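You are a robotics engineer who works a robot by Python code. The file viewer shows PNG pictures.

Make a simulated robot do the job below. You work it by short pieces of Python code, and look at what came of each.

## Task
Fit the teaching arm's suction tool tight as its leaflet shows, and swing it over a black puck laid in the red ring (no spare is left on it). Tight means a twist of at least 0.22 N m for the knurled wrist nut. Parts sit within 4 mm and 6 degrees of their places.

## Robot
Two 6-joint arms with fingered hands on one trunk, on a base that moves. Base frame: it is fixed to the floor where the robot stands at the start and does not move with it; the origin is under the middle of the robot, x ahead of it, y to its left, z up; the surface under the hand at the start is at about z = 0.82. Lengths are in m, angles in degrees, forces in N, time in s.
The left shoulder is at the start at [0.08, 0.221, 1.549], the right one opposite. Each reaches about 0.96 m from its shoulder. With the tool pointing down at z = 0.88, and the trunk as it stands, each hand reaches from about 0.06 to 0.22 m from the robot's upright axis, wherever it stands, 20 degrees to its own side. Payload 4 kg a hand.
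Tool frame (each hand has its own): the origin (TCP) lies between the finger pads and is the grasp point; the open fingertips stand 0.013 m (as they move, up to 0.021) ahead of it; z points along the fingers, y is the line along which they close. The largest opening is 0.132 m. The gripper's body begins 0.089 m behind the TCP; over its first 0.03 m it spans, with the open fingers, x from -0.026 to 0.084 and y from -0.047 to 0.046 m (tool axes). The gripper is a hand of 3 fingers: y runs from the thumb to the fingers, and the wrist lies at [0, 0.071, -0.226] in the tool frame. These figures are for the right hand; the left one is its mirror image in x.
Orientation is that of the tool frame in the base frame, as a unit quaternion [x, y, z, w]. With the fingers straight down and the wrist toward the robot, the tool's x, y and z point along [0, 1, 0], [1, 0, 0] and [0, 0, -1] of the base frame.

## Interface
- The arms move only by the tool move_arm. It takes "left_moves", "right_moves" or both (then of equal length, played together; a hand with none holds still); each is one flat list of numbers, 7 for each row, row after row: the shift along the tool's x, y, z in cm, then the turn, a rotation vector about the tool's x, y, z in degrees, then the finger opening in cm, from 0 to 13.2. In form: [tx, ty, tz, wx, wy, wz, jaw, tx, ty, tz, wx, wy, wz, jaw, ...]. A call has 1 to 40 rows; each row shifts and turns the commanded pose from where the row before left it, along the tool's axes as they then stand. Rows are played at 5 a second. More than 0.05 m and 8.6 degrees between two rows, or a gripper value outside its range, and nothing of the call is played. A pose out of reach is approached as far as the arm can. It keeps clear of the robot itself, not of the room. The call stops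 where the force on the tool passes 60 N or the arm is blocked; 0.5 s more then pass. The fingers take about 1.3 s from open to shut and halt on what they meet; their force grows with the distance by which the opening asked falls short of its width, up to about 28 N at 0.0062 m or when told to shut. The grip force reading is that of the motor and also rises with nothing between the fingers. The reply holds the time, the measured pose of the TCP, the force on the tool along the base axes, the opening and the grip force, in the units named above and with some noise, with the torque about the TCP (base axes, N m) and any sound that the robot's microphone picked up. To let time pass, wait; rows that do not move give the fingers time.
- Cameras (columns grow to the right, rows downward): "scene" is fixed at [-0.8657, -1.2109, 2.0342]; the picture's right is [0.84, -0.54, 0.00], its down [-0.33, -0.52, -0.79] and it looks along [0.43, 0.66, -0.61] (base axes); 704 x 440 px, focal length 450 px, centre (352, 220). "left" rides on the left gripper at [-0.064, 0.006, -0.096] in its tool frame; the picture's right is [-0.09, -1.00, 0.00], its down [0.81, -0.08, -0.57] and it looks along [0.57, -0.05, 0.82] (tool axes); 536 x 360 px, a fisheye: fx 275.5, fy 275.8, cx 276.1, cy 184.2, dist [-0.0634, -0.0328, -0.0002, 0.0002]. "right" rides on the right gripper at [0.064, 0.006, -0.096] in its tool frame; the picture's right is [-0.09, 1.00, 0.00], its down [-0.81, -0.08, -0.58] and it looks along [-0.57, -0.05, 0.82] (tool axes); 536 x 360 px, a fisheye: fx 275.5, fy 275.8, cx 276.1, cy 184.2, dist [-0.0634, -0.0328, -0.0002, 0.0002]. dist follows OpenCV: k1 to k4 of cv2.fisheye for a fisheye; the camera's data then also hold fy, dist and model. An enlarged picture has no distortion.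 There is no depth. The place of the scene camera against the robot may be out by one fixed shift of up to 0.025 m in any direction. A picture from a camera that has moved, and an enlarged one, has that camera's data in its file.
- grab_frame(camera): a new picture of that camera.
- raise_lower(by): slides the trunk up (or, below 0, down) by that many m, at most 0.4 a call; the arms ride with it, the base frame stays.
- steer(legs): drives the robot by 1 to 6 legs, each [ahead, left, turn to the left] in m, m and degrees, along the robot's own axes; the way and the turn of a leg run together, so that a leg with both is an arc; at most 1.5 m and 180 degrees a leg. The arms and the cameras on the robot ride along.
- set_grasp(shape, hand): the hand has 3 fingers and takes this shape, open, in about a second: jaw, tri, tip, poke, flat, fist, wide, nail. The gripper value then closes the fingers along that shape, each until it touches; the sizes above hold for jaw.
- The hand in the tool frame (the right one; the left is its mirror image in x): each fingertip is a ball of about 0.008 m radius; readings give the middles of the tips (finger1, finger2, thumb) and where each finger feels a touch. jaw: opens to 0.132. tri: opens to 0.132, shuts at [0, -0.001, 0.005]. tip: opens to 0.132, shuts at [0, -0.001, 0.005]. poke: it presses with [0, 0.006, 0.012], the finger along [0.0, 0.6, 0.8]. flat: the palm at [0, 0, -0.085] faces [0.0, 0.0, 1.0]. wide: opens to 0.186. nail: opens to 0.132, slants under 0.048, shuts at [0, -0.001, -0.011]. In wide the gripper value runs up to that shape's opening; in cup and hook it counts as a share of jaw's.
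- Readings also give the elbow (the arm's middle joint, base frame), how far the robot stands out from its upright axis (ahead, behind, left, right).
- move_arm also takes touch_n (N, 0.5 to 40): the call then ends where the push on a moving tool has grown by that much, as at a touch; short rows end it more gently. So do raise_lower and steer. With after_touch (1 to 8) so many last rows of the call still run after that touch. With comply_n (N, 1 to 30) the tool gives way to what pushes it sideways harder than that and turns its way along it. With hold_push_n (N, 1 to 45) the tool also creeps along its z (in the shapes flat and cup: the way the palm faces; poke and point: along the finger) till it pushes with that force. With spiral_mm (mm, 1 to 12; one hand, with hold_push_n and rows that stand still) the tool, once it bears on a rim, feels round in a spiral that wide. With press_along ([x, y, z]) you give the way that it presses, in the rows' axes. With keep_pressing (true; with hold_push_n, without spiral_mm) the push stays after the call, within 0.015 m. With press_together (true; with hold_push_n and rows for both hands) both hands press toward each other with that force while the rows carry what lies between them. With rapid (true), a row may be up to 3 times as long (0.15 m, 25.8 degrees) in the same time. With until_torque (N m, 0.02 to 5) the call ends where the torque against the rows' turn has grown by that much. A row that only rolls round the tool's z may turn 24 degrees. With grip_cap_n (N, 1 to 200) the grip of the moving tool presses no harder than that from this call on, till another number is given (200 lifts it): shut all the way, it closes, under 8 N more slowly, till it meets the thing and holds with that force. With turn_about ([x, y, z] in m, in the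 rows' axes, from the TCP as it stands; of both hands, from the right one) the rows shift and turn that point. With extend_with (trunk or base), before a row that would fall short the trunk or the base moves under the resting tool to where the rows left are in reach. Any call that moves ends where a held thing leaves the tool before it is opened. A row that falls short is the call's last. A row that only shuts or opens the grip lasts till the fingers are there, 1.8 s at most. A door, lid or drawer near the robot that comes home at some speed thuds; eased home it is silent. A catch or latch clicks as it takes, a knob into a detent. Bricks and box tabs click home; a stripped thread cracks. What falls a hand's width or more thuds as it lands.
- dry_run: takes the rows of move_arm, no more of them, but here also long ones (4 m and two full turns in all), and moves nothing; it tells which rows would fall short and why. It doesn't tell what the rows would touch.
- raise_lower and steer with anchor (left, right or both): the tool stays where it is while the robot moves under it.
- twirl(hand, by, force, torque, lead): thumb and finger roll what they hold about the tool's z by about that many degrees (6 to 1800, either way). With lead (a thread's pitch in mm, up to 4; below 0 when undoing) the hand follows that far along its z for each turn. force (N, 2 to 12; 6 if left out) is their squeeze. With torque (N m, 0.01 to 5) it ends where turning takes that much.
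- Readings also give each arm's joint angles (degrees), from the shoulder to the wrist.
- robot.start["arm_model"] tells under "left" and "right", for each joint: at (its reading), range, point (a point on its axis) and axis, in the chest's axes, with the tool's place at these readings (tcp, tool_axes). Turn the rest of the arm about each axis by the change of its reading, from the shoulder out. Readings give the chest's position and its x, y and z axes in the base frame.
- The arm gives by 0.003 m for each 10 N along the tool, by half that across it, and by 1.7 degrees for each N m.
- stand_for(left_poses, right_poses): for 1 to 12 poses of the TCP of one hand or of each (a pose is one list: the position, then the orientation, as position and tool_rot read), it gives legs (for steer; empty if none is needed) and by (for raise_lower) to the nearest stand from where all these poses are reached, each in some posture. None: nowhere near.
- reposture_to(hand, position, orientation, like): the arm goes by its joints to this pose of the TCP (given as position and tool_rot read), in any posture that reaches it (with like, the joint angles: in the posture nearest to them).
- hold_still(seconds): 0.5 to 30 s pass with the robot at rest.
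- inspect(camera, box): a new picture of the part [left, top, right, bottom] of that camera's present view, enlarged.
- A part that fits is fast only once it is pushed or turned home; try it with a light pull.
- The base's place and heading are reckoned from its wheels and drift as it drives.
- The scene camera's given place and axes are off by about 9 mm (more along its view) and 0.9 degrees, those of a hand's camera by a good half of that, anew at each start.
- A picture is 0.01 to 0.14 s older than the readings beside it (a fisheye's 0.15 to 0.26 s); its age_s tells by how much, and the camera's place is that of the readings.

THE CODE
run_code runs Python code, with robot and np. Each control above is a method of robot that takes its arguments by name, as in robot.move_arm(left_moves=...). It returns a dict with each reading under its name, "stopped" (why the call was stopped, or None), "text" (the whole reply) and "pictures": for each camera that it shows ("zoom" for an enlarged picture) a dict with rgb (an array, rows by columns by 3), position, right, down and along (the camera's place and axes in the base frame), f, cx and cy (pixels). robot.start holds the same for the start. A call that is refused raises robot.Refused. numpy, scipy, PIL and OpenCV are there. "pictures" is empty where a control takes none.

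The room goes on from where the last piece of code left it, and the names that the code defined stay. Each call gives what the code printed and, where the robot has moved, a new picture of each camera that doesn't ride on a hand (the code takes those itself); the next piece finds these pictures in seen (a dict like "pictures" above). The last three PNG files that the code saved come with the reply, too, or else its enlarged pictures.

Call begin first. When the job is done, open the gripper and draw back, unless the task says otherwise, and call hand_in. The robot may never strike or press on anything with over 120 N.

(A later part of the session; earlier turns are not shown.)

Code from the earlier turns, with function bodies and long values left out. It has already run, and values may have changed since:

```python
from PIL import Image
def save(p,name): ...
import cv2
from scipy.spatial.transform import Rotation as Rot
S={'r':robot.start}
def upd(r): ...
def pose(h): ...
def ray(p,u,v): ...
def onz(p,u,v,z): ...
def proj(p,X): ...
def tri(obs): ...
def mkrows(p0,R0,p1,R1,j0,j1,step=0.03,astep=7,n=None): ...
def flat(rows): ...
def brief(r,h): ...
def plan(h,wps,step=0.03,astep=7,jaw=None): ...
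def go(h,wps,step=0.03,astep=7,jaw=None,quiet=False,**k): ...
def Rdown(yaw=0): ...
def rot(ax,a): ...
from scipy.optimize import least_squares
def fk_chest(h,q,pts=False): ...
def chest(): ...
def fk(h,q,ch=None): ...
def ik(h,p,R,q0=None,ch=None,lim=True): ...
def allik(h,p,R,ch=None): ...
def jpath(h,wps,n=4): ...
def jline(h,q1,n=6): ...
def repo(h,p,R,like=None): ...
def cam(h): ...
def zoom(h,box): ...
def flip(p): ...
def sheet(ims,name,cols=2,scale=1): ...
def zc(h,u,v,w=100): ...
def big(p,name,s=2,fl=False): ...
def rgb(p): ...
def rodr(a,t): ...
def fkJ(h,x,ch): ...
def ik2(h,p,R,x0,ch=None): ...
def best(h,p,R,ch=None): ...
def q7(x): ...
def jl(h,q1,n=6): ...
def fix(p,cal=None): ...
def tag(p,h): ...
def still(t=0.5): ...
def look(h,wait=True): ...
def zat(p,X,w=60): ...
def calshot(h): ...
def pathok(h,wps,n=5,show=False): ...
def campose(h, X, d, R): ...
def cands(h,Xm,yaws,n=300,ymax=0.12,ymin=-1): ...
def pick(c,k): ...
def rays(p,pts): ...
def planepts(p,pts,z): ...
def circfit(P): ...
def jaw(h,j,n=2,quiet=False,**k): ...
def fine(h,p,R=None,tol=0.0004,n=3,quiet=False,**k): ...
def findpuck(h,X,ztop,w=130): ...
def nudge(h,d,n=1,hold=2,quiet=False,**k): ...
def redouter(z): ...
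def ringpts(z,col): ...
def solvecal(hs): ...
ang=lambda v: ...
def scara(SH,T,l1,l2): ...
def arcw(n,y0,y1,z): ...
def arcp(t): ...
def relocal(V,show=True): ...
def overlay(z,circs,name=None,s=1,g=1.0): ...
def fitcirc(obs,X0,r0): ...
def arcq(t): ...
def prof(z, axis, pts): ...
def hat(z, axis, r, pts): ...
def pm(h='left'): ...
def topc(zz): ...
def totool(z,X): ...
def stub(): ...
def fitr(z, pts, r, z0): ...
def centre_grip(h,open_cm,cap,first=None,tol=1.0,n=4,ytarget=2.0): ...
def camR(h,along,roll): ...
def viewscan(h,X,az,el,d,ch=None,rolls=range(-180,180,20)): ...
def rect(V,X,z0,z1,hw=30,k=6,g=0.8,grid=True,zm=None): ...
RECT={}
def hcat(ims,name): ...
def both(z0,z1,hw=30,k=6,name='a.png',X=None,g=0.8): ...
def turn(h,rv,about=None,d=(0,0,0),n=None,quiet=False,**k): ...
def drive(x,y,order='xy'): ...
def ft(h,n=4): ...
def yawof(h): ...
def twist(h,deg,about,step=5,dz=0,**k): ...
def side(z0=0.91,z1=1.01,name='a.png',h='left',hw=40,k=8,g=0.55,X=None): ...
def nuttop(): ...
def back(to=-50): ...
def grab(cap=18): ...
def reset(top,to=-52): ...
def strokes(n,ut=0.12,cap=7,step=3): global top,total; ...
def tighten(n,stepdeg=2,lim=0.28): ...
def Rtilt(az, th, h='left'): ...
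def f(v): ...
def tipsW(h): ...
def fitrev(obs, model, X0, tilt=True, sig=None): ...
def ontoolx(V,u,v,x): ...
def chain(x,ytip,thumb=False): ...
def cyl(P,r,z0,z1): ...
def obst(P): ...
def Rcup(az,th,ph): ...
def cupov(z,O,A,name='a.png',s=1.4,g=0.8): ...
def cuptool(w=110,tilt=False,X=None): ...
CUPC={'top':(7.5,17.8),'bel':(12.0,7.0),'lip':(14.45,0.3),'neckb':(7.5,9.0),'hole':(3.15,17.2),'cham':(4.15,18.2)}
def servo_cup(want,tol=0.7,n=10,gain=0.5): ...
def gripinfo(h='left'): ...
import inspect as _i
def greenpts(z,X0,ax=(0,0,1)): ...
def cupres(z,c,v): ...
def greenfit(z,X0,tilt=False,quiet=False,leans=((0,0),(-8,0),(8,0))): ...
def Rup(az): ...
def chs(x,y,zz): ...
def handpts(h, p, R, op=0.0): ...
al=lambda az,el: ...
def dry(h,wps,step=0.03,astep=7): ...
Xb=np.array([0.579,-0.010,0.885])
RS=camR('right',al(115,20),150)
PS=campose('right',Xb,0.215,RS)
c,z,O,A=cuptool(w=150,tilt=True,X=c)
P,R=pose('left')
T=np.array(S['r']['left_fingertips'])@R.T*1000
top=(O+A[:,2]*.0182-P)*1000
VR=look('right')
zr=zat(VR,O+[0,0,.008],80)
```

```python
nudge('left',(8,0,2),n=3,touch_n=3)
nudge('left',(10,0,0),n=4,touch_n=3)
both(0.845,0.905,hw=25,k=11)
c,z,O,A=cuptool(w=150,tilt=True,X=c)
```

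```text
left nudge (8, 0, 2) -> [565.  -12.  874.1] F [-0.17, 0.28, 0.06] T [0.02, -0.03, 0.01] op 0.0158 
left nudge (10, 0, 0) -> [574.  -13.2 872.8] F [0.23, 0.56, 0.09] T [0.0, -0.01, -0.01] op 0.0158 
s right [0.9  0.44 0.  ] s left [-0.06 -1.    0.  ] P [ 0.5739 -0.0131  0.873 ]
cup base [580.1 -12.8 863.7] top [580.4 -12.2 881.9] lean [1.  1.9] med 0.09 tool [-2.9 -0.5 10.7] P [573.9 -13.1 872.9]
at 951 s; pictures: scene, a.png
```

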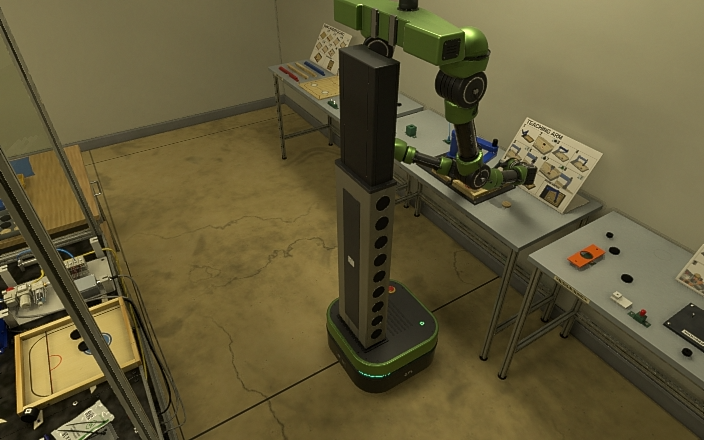

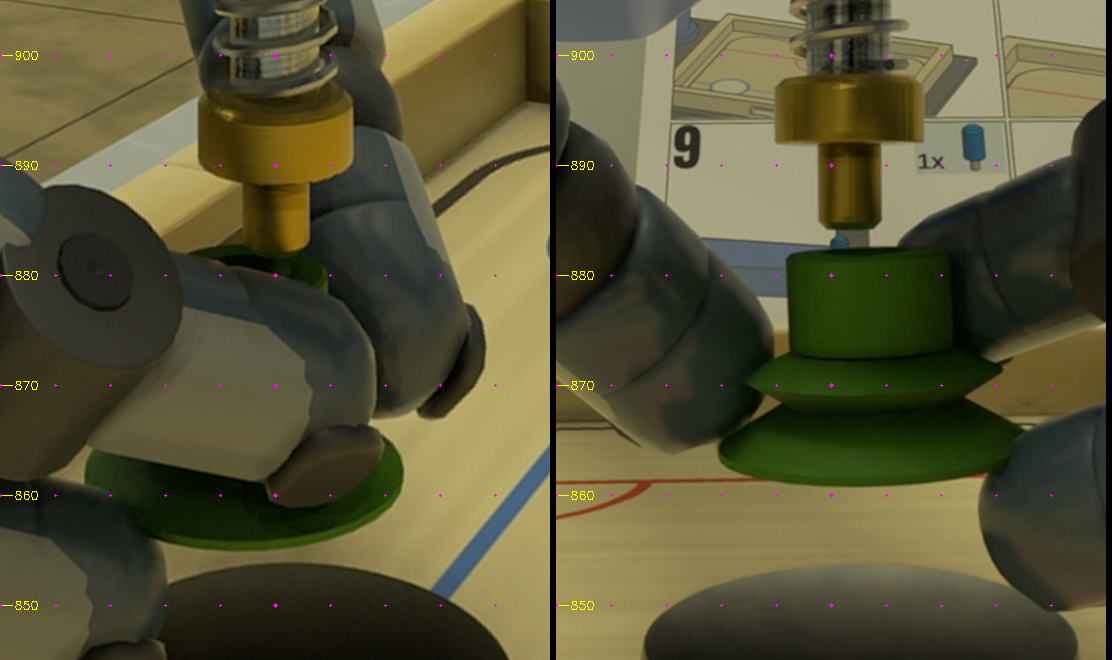

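```python
def masks(h):
    m=cv2.GaussianBlur(RECT[h]['raw'].astype(float),(0,0),1.2)
    g=(m[...,1]>1.18*m[...,0])&(m[...,1]>1.8*m[...,2])&(m[...,1]>12)
    b=(m[...,0]>1.25*m[...,1])&(m[...,1]>2.2*m[...,2])&(m[...,0]>25)
    o=lambda x:cv2.morphologyEx(x.astype(np.uint8),cv2.MORPH_OPEN,np.ones((3,3),np.uint8))>0
    return o(g),o(b)
def ext(h,m,za,zb,lim=24):
    D=RECT[h];k=D['k'];y0,y1=int((D['z1']*1000-zb)*k),int((D['z1']*1000-za)*k);a=(np.arange(m.shape[1])+.5)/k-D['hw']
    xs=a[m[max(0,y0):y1].any(0)&(np.abs(a)<lim)]
    return np.array([xs.min(),xs.max()])
def cupoff(name='a.png'):
    both(0.845,0.905,hw=25,k=11,name=name)
    gR,bR=masks('right');gL,bL=masks('left');D=RECT['left']
    zt=D['z1']*1000-np.where(gL.sum(1)>60)[0].min()/D['k']
    br=ext('right',bR,893,895,9);bl=ext('left',bL,894,896,11)
    nl=ext('left',gL,zt-4,zt-2.5);lr=ext('right',gR,zt-24,zt-15);nr=ext('right',gR,zt-4,zt)
    e=np.array([br.mean()-lr.mean(),bl.mean()-nl.mean()]);d=np.linalg.solve(np.array([RECT['right']['s'][:2],RECT['left']['s'][:2]]),e)
    print('ztop',round(zt,1),'barb R',br.round(1),'L',bl.round(1),'lip R',lr.round(1),'neckR',nr.round(1),'neck L',nl.round(1),'-> move',d.round(2));return d,zt
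P,R=pose('left')
turn('left',(2,0,0),about=P+[0.003,0.001,0.008],d=(2.2,1.5,-0.5),n=3,touch_n=3)
d,zt=cupoff()
```

```text
left turn -> [576.  -11.5 871.9] F [0.08, -0.02, -0.28] 
s right [0.9  0.44 0.  ] s left [-0.09 -1.    0.  ] P [ 0.576  -0.0114  0.8718]
ztop 880.8 barb R [-6.7  6.7] L [1.3 2.6] lip R [-14.6  13.8] neckR [-6.4  7.1] neck L [-7.  8.] -> move [ 1.22 -1.57]
at 953 s; pictures: scene, a.png
```

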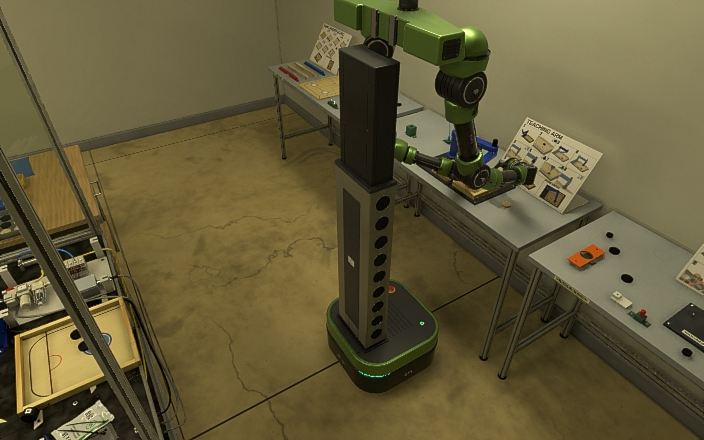

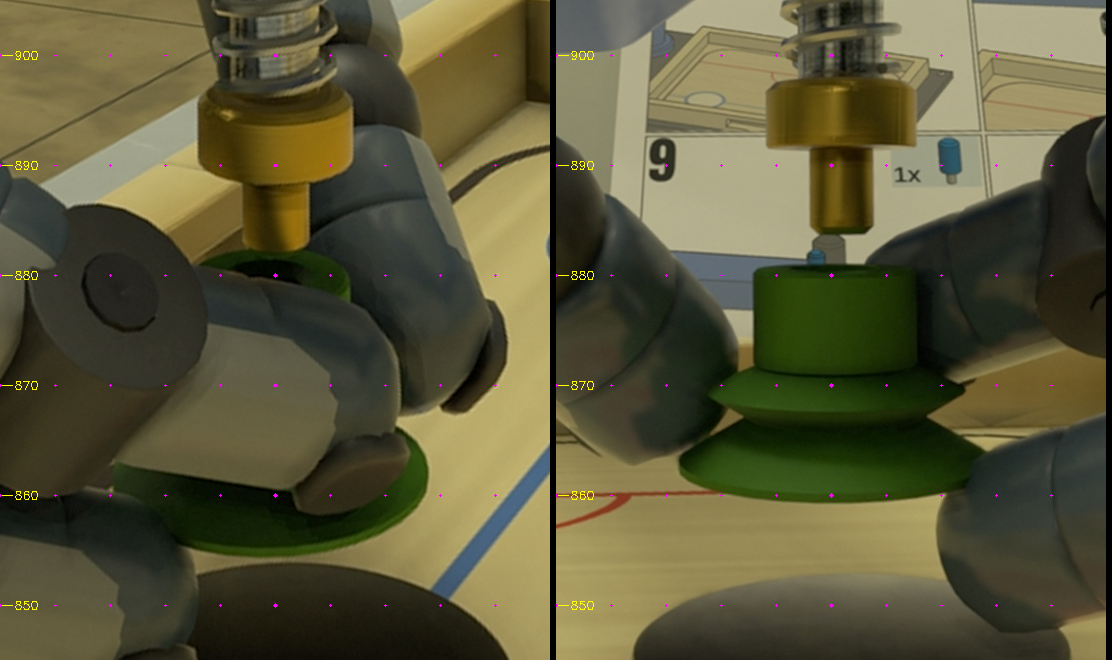

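```python
def masks(h):
    m=cv2.GaussianBlur(RECT[h]['raw'].astype(float),(0,0),1.2)
    g=(m[...,1]>1.18*m[...,0])&(m[...,1]>1.8*m[...,2])&(m[...,1]>12)
    b=(m[...,0]>1.08*m[...,1])&(m[...,1]>2.0*m[...,2])&(m[...,0]>20)
    o=lambda x:cv2.morphologyEx(x.astype(np.uint8),cv2.MORPH_OPEN,np.ones((3,3),np.uint8))>0
    return o(g),o(b)
nudge('left',(0.5,-0.35,1.5),n=2,touch_n=2.5)
d,zt=cupoff()
```

```text
left nudge (0.5, -0.35, 1.5) -> [577.7 -10.2 873. ] F [-0.22, 0.26, 0.25] T [0.02, 0.03, 0.02] op 0.0158 
s right [0.9  0.44 0.  ] s left [-0.07 -1.    0.  ] P [ 0.5777 -0.0102  0.873 ]
ztop 882.2 barb R [-6.8  7.4] L [-3.5  9.6] lip R [-13.2  15.4] neckR [-4.7  8.6] neck L [-12.3  10.4] -> move [ 1.12 -4.08]
at 954 s; pictures: scene, a.png
```

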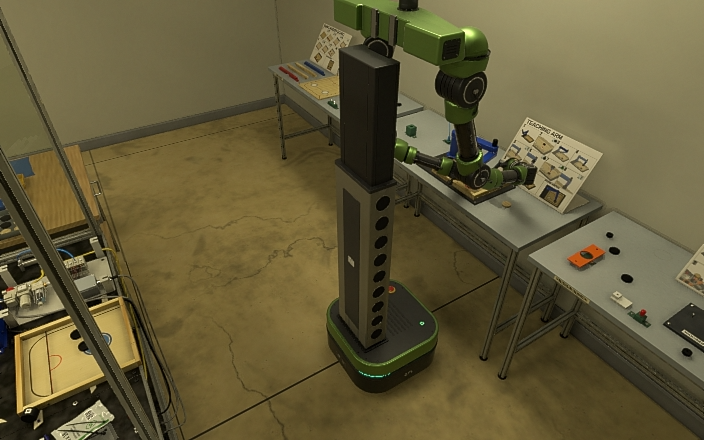

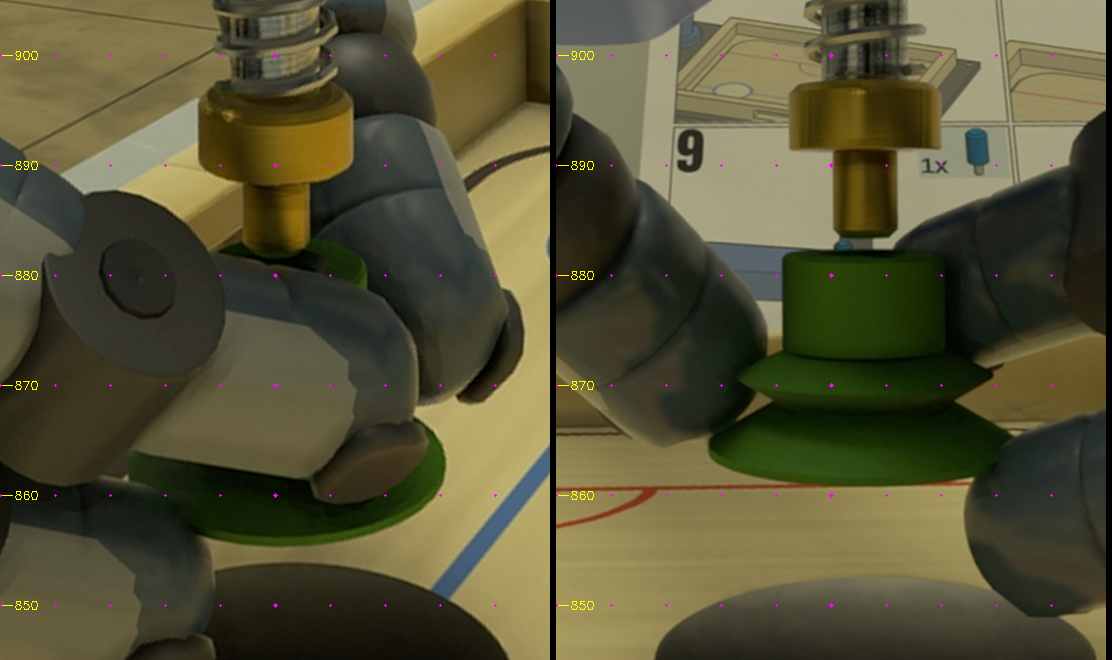

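```python
def masks(h):
    m=cv2.GaussianBlur(RECT[h]['raw'].astype(float),(0,0),1.2)
    g=(m[...,1]>1.25*m[...,0])&(m[...,1]>2.0*m[...,2])&(m[...,1]>12)
    b=(m[...,0]>1.08*m[...,1])&(m[...,1]>2.0*m[...,2])&(m[...,0]>20)
    o=lambda x:cv2.morphologyEx(x.astype(np.uint8),cv2.MORPH_OPEN,np.ones((5,5),np.uint8))>0
    return o(g),o(b)
nudge('left',(-0.8,0,0.5),n=1,touch_n=2.5)
nudge('left',(0,0,2.5),n=4,touch_n=2)
d,zt=cupoff();gripinfo()
```

```text
left nudge (-0.8, 0, 0.5) -> [576.   -9.  873.7] F [0.54, 0.17, 0.48] T [-0.02, -0.03, -0.05] op 0.0157 
left nudge (0, 0, 2.5) -> [576.8  -9.1 876. ] F [-0.1, -0.94, -1.39] T [0.02, 0.0, -0.03] op 0.0155 
s right [0.9  0.44 0.  ] s left [-0.09 -1.    0.  ] P [ 0.5768 -0.0091  0.876 ]
ztop 885.5 barb R [-6.9  6.9] L [-4.5  8.2] lip R [-13.   15.2] neckR [3.3 8.2] neck L [-6.2  8.2] -> move [-0.83 -0.8 ]
[[-0.0123, 0.0184, 0.0052], [0.0124, 0.0071, 0.0047], [0.0004, -0.018, 0.0043]] [[-0.0085, 0.0143, 0.003], [0.0072, 0.0036, 0.0038], [-0.0009, -0.0134, 0.0052]] g 8.1 F [-0.02, -0.72, -1.92]
at 957 s; pictures: scene, a.png
```

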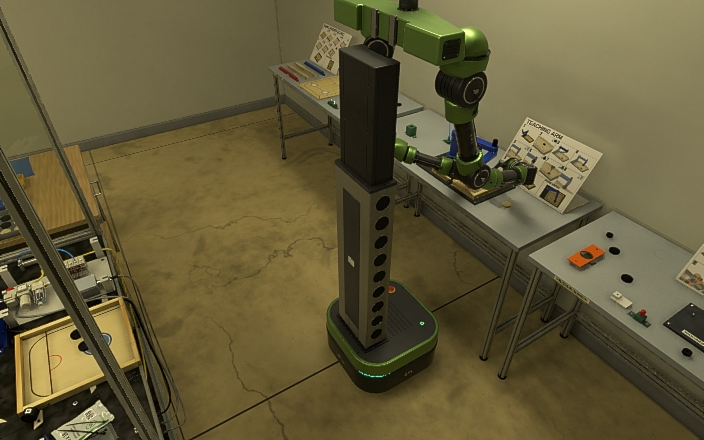

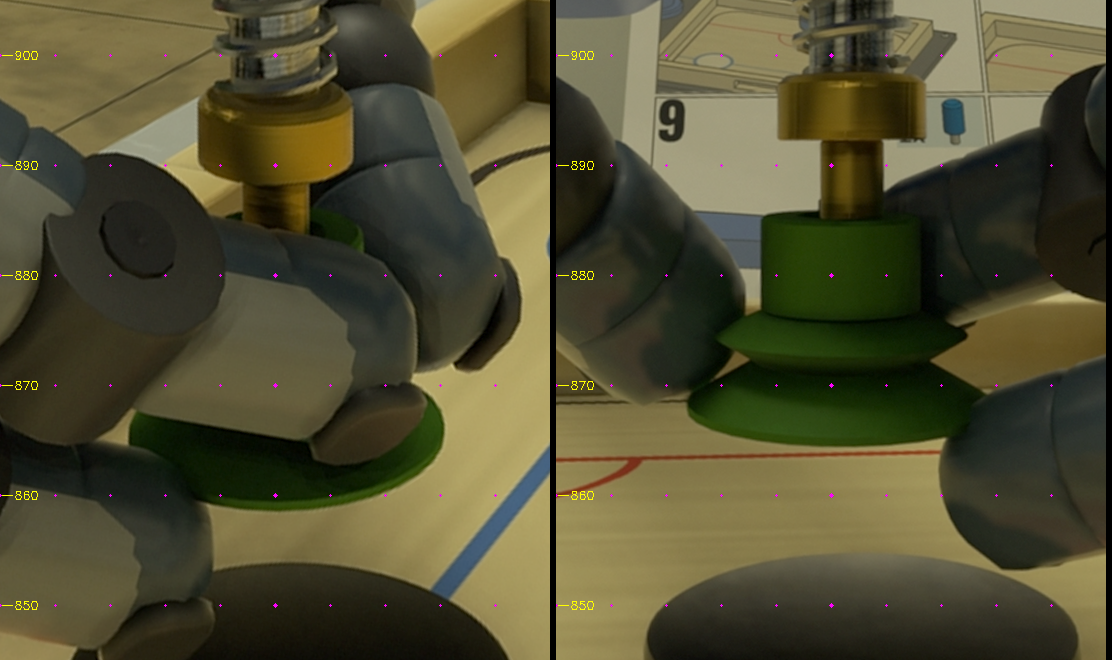

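```python
nudge('left',(-0.5,-0.9,0.3),n=2,touch_n=4)
d,zt=cupoff();gripinfo()
```

```text
left nudge (-0.5, -0.9, 0.3) -> [577.6 -12.4 879.2] F [0.64, -0.3, -0.48] T [0.01, 0.01, 0.01] op 0.0126 
s right [0.9  0.44 0.  ] s left [-0.07 -1.    0.  ] P [ 0.5779 -0.0122  0.8789]
ztop 889.0 barb R [-7.   6.7] L [-5.1  7.7] lip R [-14.3   3.9] neckR [-3.3 -2.3] neck L [-5.   9.5] -> move [5.36 0.61]
[[-0.0123, 0.0111, 0.0038], [0.0115, 0.0036, 0.0053], [0.0001, -0.0143, 0.0033]] [[-0.0058, 0.0081, 0.0009], [0.0066, 0.0033, 0.0009], [0.0017, -0.0079, -0.0009]] g 9.0 F [1.36, -0.27, -0.82]
at 960 s; pictures: scene, a.png
```

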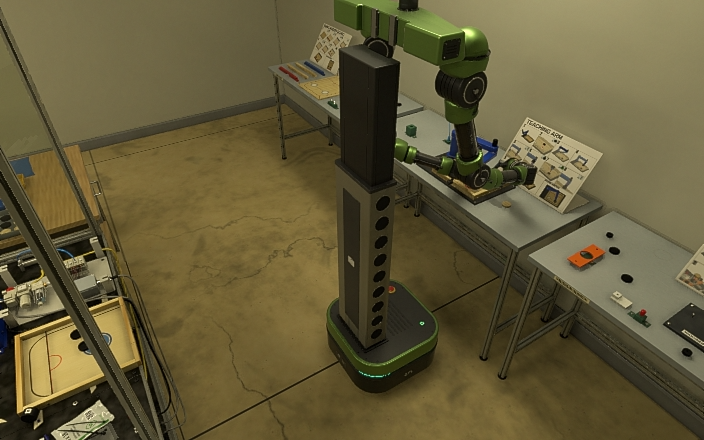

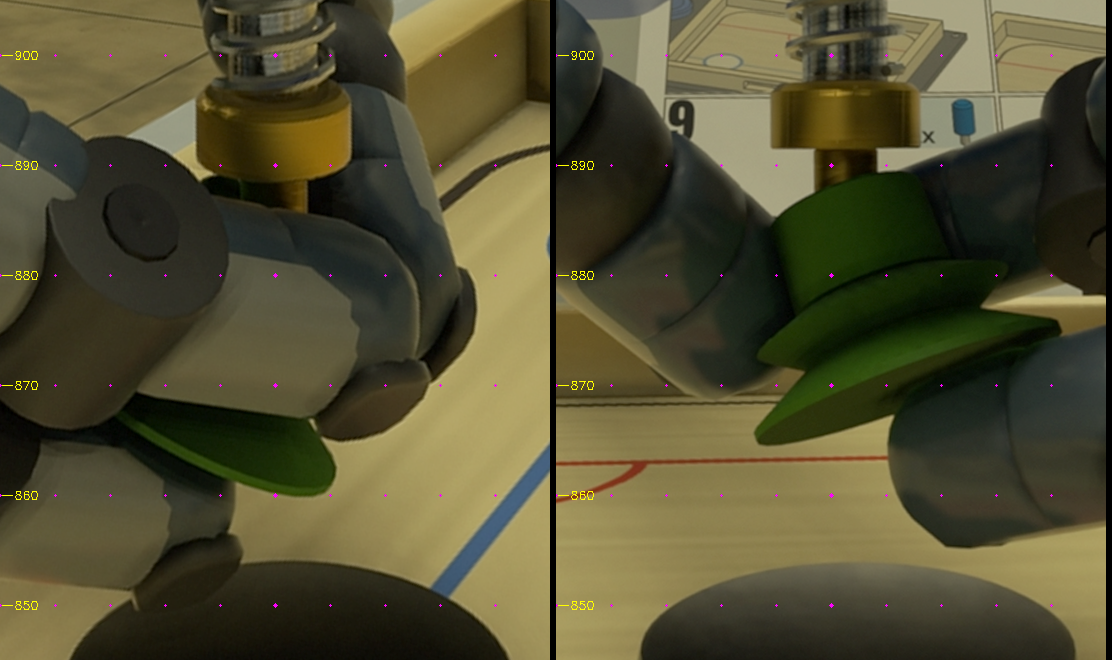

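```python
VL=look('left');VR=look('right',False)
X0=np.array([0.573,-0.015,0.870])
zl=zat(VL,X0+[0,0,.008],140);zr=zat(VR,X0+[0,0,.008],70)
O,A=greenfit(zl,X0,True,leans=((0,20),(15,20),(25,20)))
a=cupov(zl,O,A,None)[::-1,::-1];b=cupov(zr,O,A,None)[::-1,::-1]
Image.fromarray(np.ascontiguousarray(a)).save('a.png');Image.fromarray(np.ascontiguousarray(b)).save('b.png')
gripinfo()
```

```text
cup base [562.  -13.7 871.6] top [566.2  -7.1 888.1] lean [13.3 20.7] med 0.46 tool [-15.3   5.   -6.8] P [577.8 -12.2 879. ]
[[-0.0123, 0.0111, 0.0038], [0.0115, 0.0036, 0.0053], [0.0001, -0.0143, 0.0033]] [[-0.0058, 0.0066, 0.0008], [0.0071, 0.0031, 0.0019], [0.0009, -0.0081, 0.0]] g 8.5 F [1.0, -0.46, -0.39]
at 961 s; pictures: scene, a.png, b.png
```

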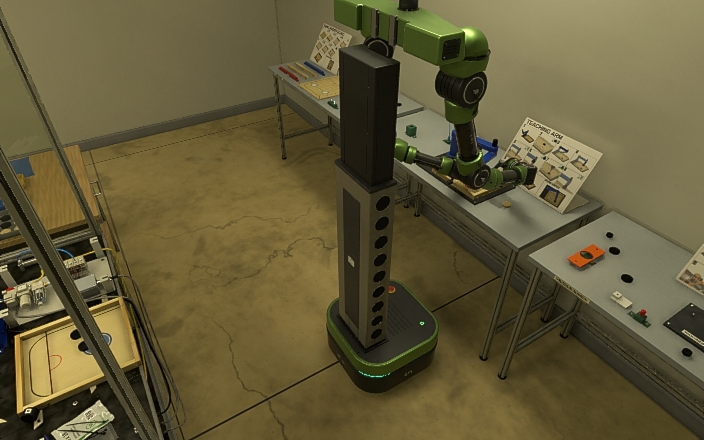

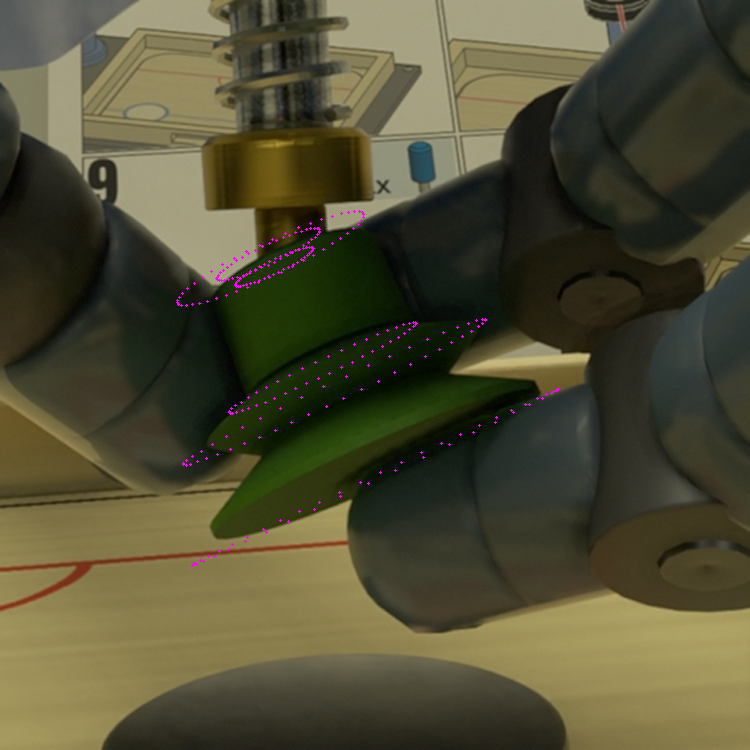

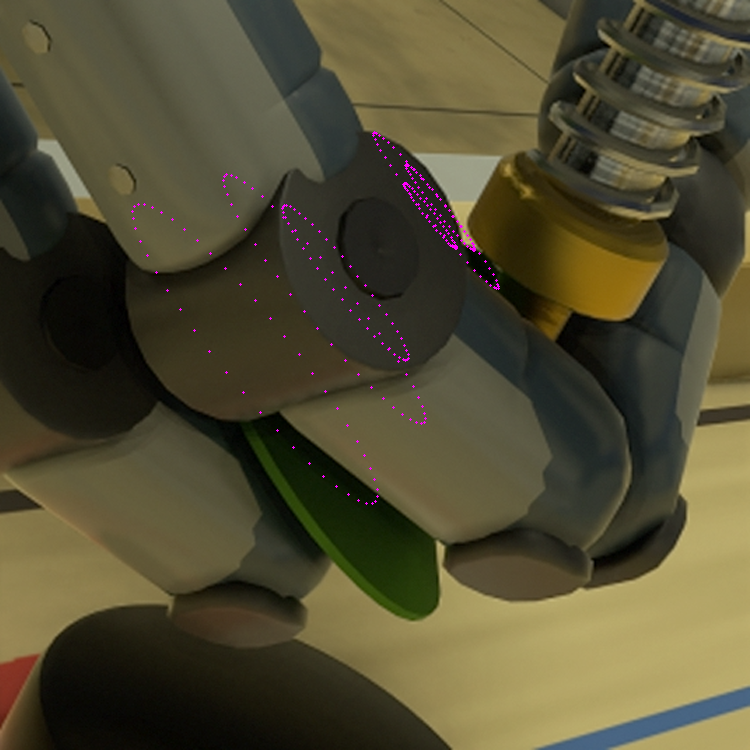

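```python
F_=lambda pts:[((750-x)/1.4,(750-y)/1.4) for x,y in pts]
obs=[(zl,'lip',F_([(212,530),(300,466),(400,417),(470,393),(530,385),(538,395),(240,536),(300,515),(345,498)])),
(zl,'bel',F_([(207,441),(280,382),(340,348),(400,326),(460,321),(487,322)])),
(zl,'top',F_([(260,263),(310,238),(350,228),(372,232)])),
(zr,'lip',F_([(247,428),(302,508),(352,575),(400,613),(425,616),(437,600)]))]
def fitrev2(obs,model,X0,l0=(0,0)):
    t=np.linspace(0,2*np.pi,720)
    def f(v):
        A=Rot.from_rotvec(np.radians([v[3],v[4],0])).as_matrix();o=[]
        for z_,n,pts in obs:
            r_,h_=model[n];C=(v[:3]+A[:,2]*h_+r_*(np.outer(np.cos(t),A[:,0])+np.outer(np.sin(t),A[:,1])))/1000;uv=proj(z_,C);sc=np.linalg.norm(C[0]-z_['position'])/z_['f']*1000
            for q in np.asarray(pts,float):
                i=np.argmin(((uv-q)**2).sum(1));tg_=uv[(i+1)%719]-uv[i-1 if i else 718];tg_/=np.linalg.norm(tg_);o.append((tg_[0]*(q-uv[i])[1]-tg_[1]*(q-uv[i])[0])*sc)
        return np.array(o)
    s=least_squares(f,np.r_[np.array(X0)*1000,-l0[1],l0[0]]);A=Rot.from_rotvec(np.radians([s.x[3],s.x[4],0])).as_matrix()
    print('base',s.x[:3].round(1),'top',(s.x[:3]+18.2*A[:,2]).round(1),'lean',np.degrees(np.arcsin(A[:2,2])).round(1),'rms',np.std(s.fun).round(3));return s.x[:3]/1000,A
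O,A=fitrev2(obs[:3],CUPC,(0.572,-0.016,0.870),(20,22))
O,A=fitrev2(obs,CUPC,(0.572,-0.016,0.870),(20,22))
a=cupov(zl,O,A,None,g=0.55)[::-1,::-1];b=cupov(zr,O,A,None,g=0.55)[::-1,::-1]
Image.fromarray(np.ascontiguousarray(a)).save('a.png');Image.fromarray(np.ascontiguousarray(b)).save('b.png')
P,R=pose('left');print('tips',(P+np.array(S['r']['left_fingertips'])@R.T)*1000,'touch',(P+np.array(S['r']['left_touch'])@R.T)*1000)
```

```text
base [574.5 -15.7 870.3] top [581.3 -10.2 886.2] lean [22.1 17.6] rms 0.284
base [572.5 -15.5 870.6] top [579.3  -9.9 886.5] lean [21.9 17.7] rms 0.295
tips [[570.6804 -20.6596 866.0347]
 [588.4676 -18.3316 883.4454]
 [582.6487   1.6129 878.6784]] touch [[573.4204 -17.4813 873.3757]
 [583.1787 -16.7841 882.5496]
 [579.6592  -4.4706 880.6844]]
at 961 s; pictures: a.png, b.png
```

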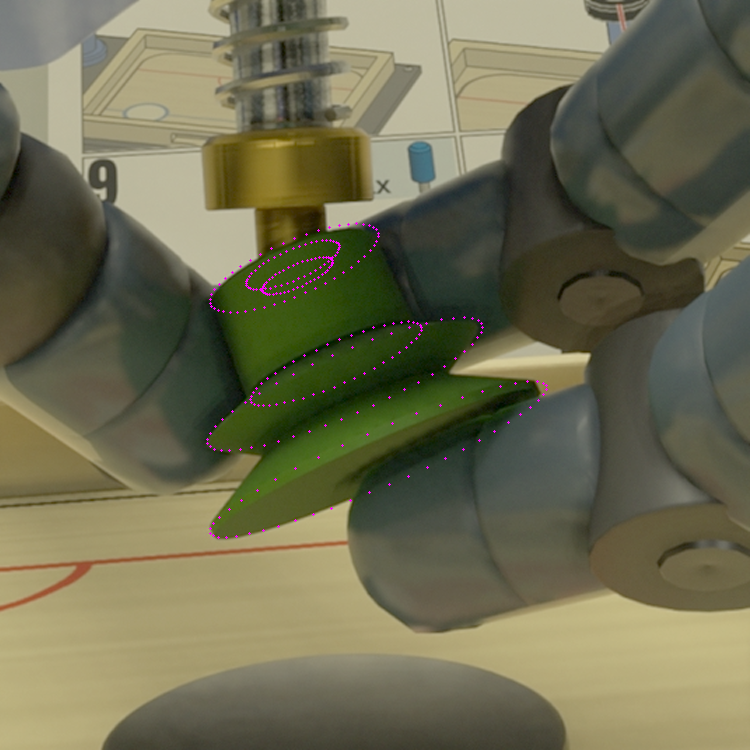

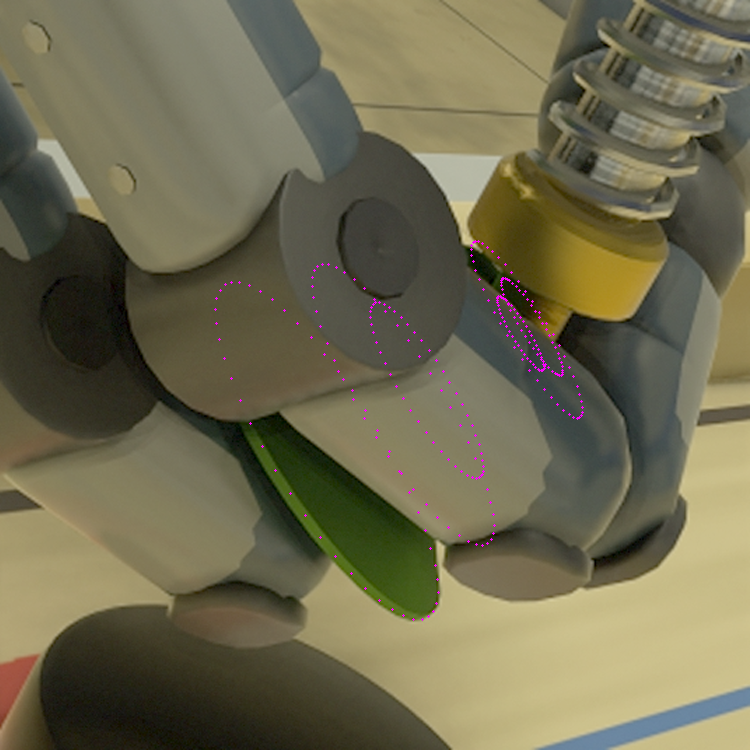

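```python
big(VL,'a.png',s=2);big(VR,'b.png',s=2)
zs=robot.inspect(camera='scene',box=[400,130,540,220]);save(zs['pictures']['zoom'],'c.png') if False else Image.fromarray(np.asarray(zs['pictures']['zoom']['rgb']).astype(np.uint8)).save('c.png')
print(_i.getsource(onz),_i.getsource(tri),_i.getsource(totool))
```

```text
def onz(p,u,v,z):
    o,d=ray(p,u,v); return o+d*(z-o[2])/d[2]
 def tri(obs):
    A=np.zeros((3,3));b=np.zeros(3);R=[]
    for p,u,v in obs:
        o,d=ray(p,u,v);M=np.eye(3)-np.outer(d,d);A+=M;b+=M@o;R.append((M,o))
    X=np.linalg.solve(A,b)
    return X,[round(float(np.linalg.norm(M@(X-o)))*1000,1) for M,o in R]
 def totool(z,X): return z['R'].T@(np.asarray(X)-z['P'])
at 961 s; pictures: a.png, b.png, c.png
```

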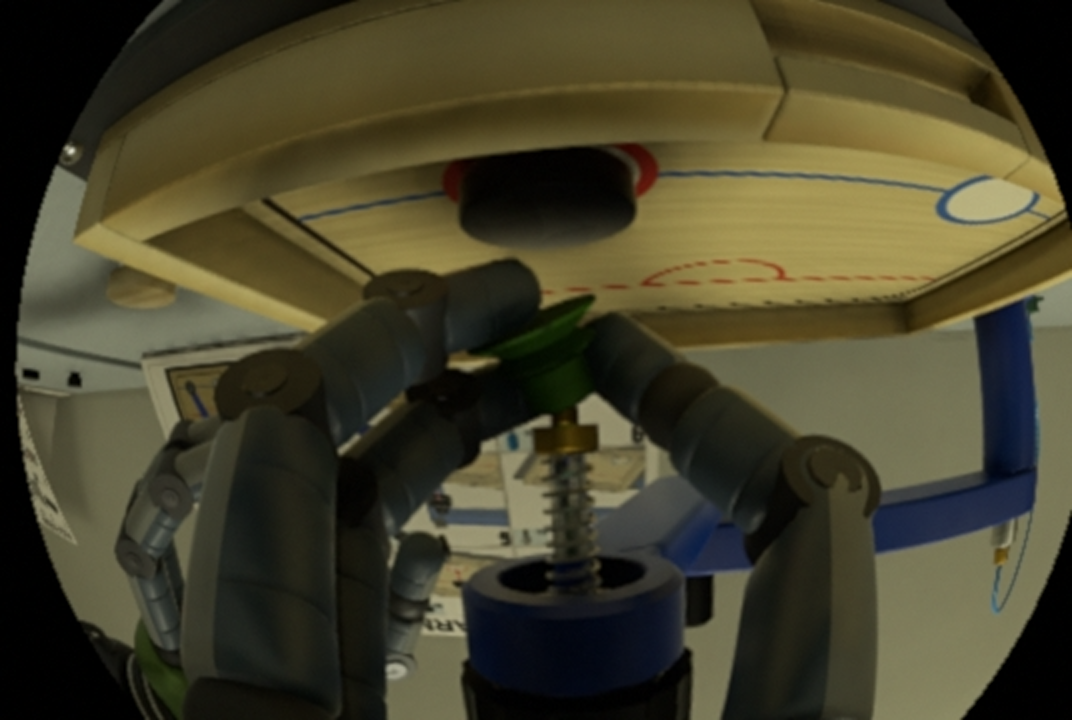

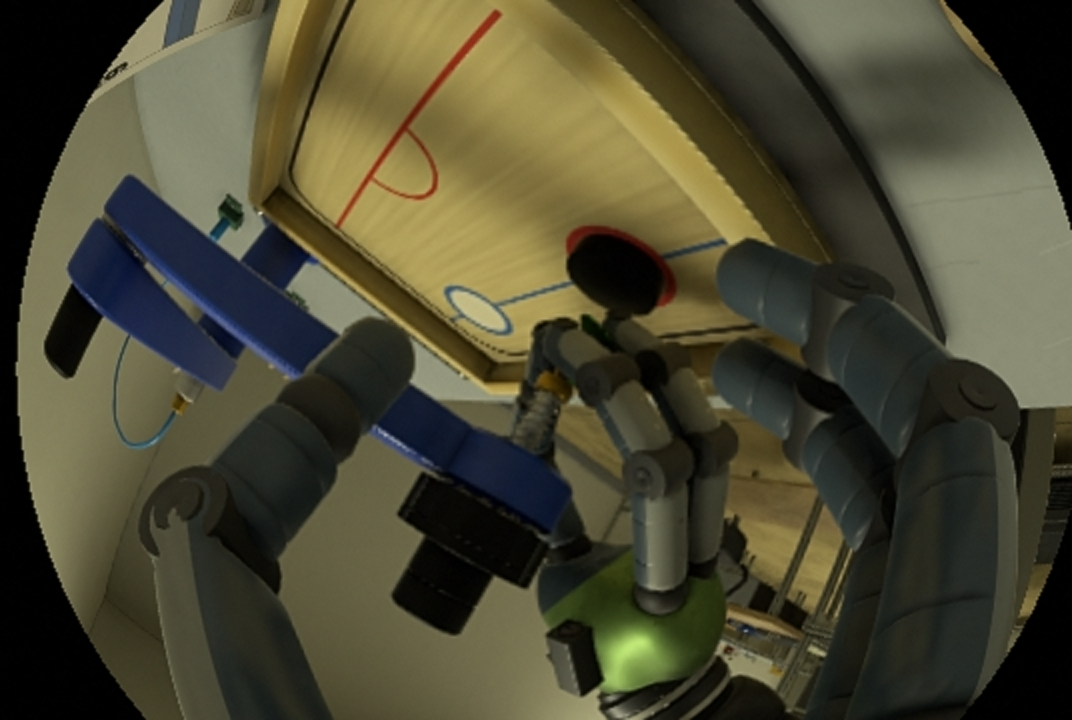

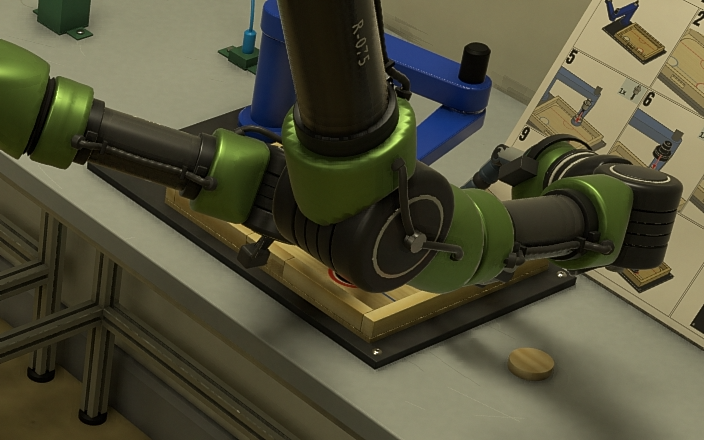

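```python
P,R=pose('left')
def onx(V,u,v,xt):
    o,d=ray(V,u/2,v/2);o=R.T@(o-P)*1000;d=R.T@d;return (o+d*(xt-o[0])/d[0]).round(1)
print('f1 DIP',onx(VL,402,290,-21),'PIP',onx(VL,265,378,-22))
print('f2 DIP',onx(VR,595,378,21),'PIP',onx(VR,645,477,22),'MCP',onx(VR,660,600,14))
print('th PIP',onx(VL,828,465,-10))
for zz in (0.856,0.86,0.864):
    print(zz,'L',[ (onz(VL,u/2,v/2,zz)[:2]*1000).round(0).tolist() for u,v in [(75,240),(147,242),(325,320),(400,168),(765,138),(783,90)]])
    print(zz,'R',[ (onz(VR,u/2,v/2,zz)[:2]*1000).round(0).tolist() for u,v in [(545,45),(640,150),(725,235),(560,10),(680,140),(750,235)]])
print('table edge',[(onz(VR,u/2,v/2,0.8205)[:2]*1000).round(0).tolist() for u,v in [(1060,407),(480,400)]],'plate',[(onz(VR,u/2,v/2,0.826)[:2]*1000).round(0).tolist() for u,v in [(935,335),(740,40)]])
```

```text
f1 DIP [-21.   27.8 -10.6] PIP [-22.   41.2 -39.7]
f2 DIP [21.  26.2 -4.4] PIP [ 22.   40.6 -36.2] MCP [ 14.   33.2 -88.8]
th PIP [-10.  -45.8 -36.3]
0.856 L [[514.0, -96.0], [529.0, -83.0], [611.0, -85.0], [529.0, -26.0], [528.0, 24.0], [516.0, 23.0]]
0.856 R [[665.0, -90.0], [628.0, -86.0], [595.0, -88.0], [669.0, -102.0], [625.0, -99.0], [592.0, -96.0]]
0.86 L [[509.0, -86.0], [522.0, -74.0], [595.0, -75.0], [522.0, -24.0], [521.0, 21.0], [510.0, 21.0]]
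0.86 R [[665.0, -94.0], [629.0, -90.0], [597.0, -92.0], [669.0, -105.0], [627.0, -102.0], [595.0, -99.0]]
0.864 L [[503.0, -75.0], [515.0, -65.0], [579.0, -66.0], [515.0, -21.0], [514.0, 18.0], [505.0, 18.0]]
0.864 R [[665.0, -97.0], [631.0, -94.0], [600.0, -96.0], [668.0, -109.0], [628.0, -105.0], [598.0, -103.0]]
table edge [[445.0, -183.0], [465.0, 372.0]] plate [[508.0, -121.0], [633.0, -116.0]]
at 961 s; pictures: none, as the robot has not moved
```

```python
BOX={'fw':([.515,-.099,.8],[.530,.25,.857]),'rw':([.515,-.099,.8],[.80,-.086,.857]),'plate':([.505,-.121,.8],[.85,.35,.827]),'table':([.445,-.4,.78],[1,.8,.821]),'board':([.52,-.09,.8],[.8,.25,.836])}
def seg(a,b,ra,rb,n=6): return [(np.array(a)+(np.array(b)-np.array(a))*t,ra+(rb-ra)*t) for t in np.linspace(0,1,n)]
HM={'f1d':seg((-12.3,11.1,3.8),(-12,27.8,-10.6),8.5,10.5),'f1m':seg((-12,27.8,-10.6),(-12,41.2,-39.7),11,12.5),'f1p':seg((-12,41.2,-39.7),(-12,33,-89),12.5,12.5),
 'nail':[(np.array([-12.3,16,11]),5)],'cam':[(np.array([-82,6+y,z_]),2) for y in (-17,17) for z_ in (-89,-105,-125)],'palm':seg((0,10,-105),(0,0,-135),38,38),'wr':seg((0,-40,-226),(0,120,-226),50,50)}
def clear(P,R):
    o={}
    for n,L in HM.items():
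        m=(999,'')
        for q,r_ in L:
            X=P+R@q/1000
            for b,(lo,hi) in BOX.items():
                d=np.linalg.norm(np.maximum(0,np.maximum(np.array(lo)-X,X-np.array(hi))))*1000-r_;m=min(m,(round(d,1),b))
            d=np.hypot(max(0,np.linalg.norm(X[:2]-[.5797,-.0105])-.0203),max(0,X[2]-.846))*1000-r_;m=min(m,(round(d,1),'puck'))
        o[n]=m
    return o
print('now',clear(P,R))
a=A[:,2];TOP=O+a*0.0165
for fr in (1.0,0.85):
  for psi in (-60,-45,-30,-15,0,15,30):
    ax=np.cross(a,[0,0,1]);D=rot([0,0,1],psi)@rot(ax/np.linalg.norm(ax),fr*np.degrees(np.arcsin(np.linalg.norm(ax))))
    P1=TOP+D@(P-TOP);R1=D@R
    x,m,Ps=ik2('left',P1,R1,S['r']['left_joint angles'])
    print(fr,psi,'az',round(np.degrees(np.arctan2(R1[1,2],R1[0,2]))),{k:(float(v[0]),v[1]) for k,v in clear(P1,R1).items()},x.round(0),round(m))
```

```text
now {'f1d': (np.float64(11.5), 'puck'), 'f1m': (np.float64(18.1), 'fw'), 'f1p': (np.float64(22.2), 'fw'), 'nail': (np.float64(9.6), 'puck'), 'cam': (np.float64(52.3), 'table'), 'palm': (np.float64(54.4), 'fw'), 'wr': (np.float64(151.5), 'fw')}
1.0 -60 az -53 {'f1d': (3.7, 'puck'), 'f1m': (-7.2, 'fw'), 'f1p': (-7.2, 'fw'), 'nail': (6.7, 'puck'), 'cam': (-2.0, 'board'), 'palm': (12.9, 'fw'), 'wr': (59.3, 'table')} [ -7.  -5.  61. 164. -39.  68.] 0
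1.0 -45 az -38 {'f1d': (3.7, 'puck'), 'f1m': (-7.5, 'fw'), 'f1p': (-7.2, 'fw'), 'nail': (6.7, 'puck'), 'cam': (-2.0, 'fw'), 'palm': (16.6, 'fw'), 'wr': (75.7, 'table')} [ -20.   -8.   63. -152.  -41.   32.] 12
1.0 -30 az -23 {'f1d': (3.7, 'puck'), 'f1m': (-7.4, 'fw'), 'f1p': (-7.2, 'fw'), 'nail': (6.7, 'puck'), 'cam': (6.1, 'table'), 'palm': (21.7, 'fw'), 'wr': (86.9, 'table')} [ -33.   -5.   61. -121.  -58.   10.] 36
1.0 -15 az -8 {'f1d': (3.6, 'puck'), 'f1m': (-7.2, 'fw'), 'f1p': (-7.2, 'fw'), 'nail': (6.7, 'puck'), 'cam': (6.1, 'table'), 'palm': (24.3, 'fw'), 'wr': (82.5, 'table')} [ -43.    1.   54. -104.  -76.    3.] 29
1.0 0 az 7 {'f1d': (3.6, 'puck'), 'f1m': (-4.0, 'fw'), 'f1p': (-4.0, 'fw'), 'nail': (6.7, 'puck'), 'cam': (6.1, 'table'), 'palm': (23.1, 'fw'), 'wr': (61.2, 'table')} [-48.  11.  41. -92. -93.   3.] 16
1.0 15 az 22 {'f1d': (3.5, 'puck'), 'f1m': (3.0, 'puck'), 'f1p': (-0.2, 'fw'), 'nail': (6.7, 'puck'), 'cam': (6.1, 'table'), 'palm': (18.7, 'fw'), 'wr': (34.6, 'table')} [ -49.   19.   33.  -82. -106.    4.] -99
1.0 30 az 37 {'f1d': (3.4, 'puck'), 'f1m': (2.9, 'puck'), 'f1p': (5.4, 'fw'), 'nail': (6.7, 'puck'), 'cam': (6.1, 'table'), 'palm': (13.8, 'fw'), 'wr': (23.5, 'table')} [ -48.   22.   34.  -72. -119.    4.] -99
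0.85 -60 az -54 {'f1d': (5.5, 'puck'), 'f1m': (-3.7, 'fw'), 'f1p': (-3.0, 'fw'), 'nail': (6.7, 'puck'), 'cam': (-2.0, 'board'), 'palm': (19.4, 'fw'), 'wr': (72.7, 'table')} [ -7.  -7.  66. 161. -31.  72.] 3
0.85 -45 az -39 {'f1d': (5.5, 'puck'), 'f1m': (-3.8, 'fw'), 'f1p': (-3.0, 'fw'), 'nail': (6.7, 'puck'), 'cam': (-2.0, 'fw'), 'palm': (22.2, 'fw'), 'wr': (87.4, 'table')} [ -20.   -9.   68. -147.  -34.   27.] 17
0.85 -30 az -24 {'f1d': (5.5, 'puck'), 'f1m': (-3.8, 'fw'), 'f1p': (-3.0, 'fw'), 'nail': (6.7, 'puck'), 'cam': (12.4, 'table'), 'palm': (26.5, 'fw'), 'wr': (97.3, 'table')} [ -33.   -7.   66. -115.  -53.    4.] 41
0.85 -15 az -9 {'f1d': (5.5, 'puck'), 'f1m': (-3.0, 'fw'), 'f1p': (-3.0, 'fw'), 'nail': (6.7, 'puck'), 'cam': (12.4, 'table'), 'palm': (28.9, 'fw'), 'wr': (92.8, 'table')} [ -42.   -1.   60. -100.  -73.   -2.] 35
0.85 0 az 6 {'f1d': (5.4, 'puck'), 'f1m': (-1.6, 'fw'), 'f1p': (-1.6, 'fw'), 'nail': (6.7, 'puck'), 'cam': (12.4, 'table'), 'palm': (28.0, 'fw'), 'wr': (73.8, 'table')} [-47.   8.  49. -89. -90.  -2.] 24
0.85 15 az 21 {'f1d': (5.4, 'puck'), 'f1m': (5.3, 'puck'), 'f1p': (3.3, 'fw'), 'nail': (6.7, 'puck'), 'cam': (12.4, 'table'), 'palm': (24.3, 'fw'), 'wr': (51.2, 'table')} [ -49.   24.   24.  -78. -102.    8.] -1
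0.85 30 az 36 {'f1d': (5.4, 'puck'), 'f1m': (5.2, 'puck'), 'f1p': (10.2, 'fw'), 'nail': (6.7, 'puck'), 'cam': (12.4, 'table'), 'palm': (20.2, 'fw'), 'wr': (42.5, 'table')} [ -48.   26.   28.  -68. -115.    7.] -99
at 961 s; pictures: none, as the robot has not moved
```

```python
CA=R.T@A[:,2];PIV=np.array([0.5785,-0.0097,0.8852]);PIVt=R.T@(PIV-P)
def right_by(deg,yaw=0,d=(0,0,0),n=None,tn=6):
    P,R=pose('left');a=R@CA;ax=np.cross(a,[0,0,1]);ax/=np.linalg.norm(ax)
    rv=np.degrees(Rot.from_matrix(rot([0,0,1],yaw)@rot(ax,deg)).as_rotvec())
    turn('left',rv,about=P+R@PIVt,d=d,n=n or int(abs(deg)/1.2)+1,touch_n=tn)
    still();P,R=pose('left');print('lean by hand',np.degrees(np.arcsin((R@CA)[:2])).round(1),'pivot',((P+R@PIVt)*1000).round(1),{k:float(v[0]) for k,v in clear(P,R).items()})
right_by(8,3,d=(0,0,0.5))
both(0.845,0.905,hw=25,k=11,g=0.65);gripinfo()
```

```text
left turn -> [578.9 -11.3 877.5] F [1.82, -0.68, 0.06] 
lean by hand [15.1 13.8] pivot [579.1  -9.4 883.7] {'f1d': 8.4, 'f1m': 12.1, 'f1p': 12.7, 'nail': 6.6, 'cam': 36.8, 'palm': 44.1, 'wr': 121.4}
s right [0.9  0.44 0.  ] s left [-0.02 -1.    0.  ] P [ 0.5785 -0.0105  0.8754]
[[-0.0125, 0.0086, 0.003], [0.0117, 0.0031, 0.0038], [0.0005, -0.0135, 0.0022]] [[-0.0062, 0.0049, 0.0012], [0.0087, 0.003, -0.0007], [0.0002, -0.0072, -0.0007]] g 11.5 F [3.52, 0.58, -0.58]
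at 964 s; pictures: scene, a.png
```

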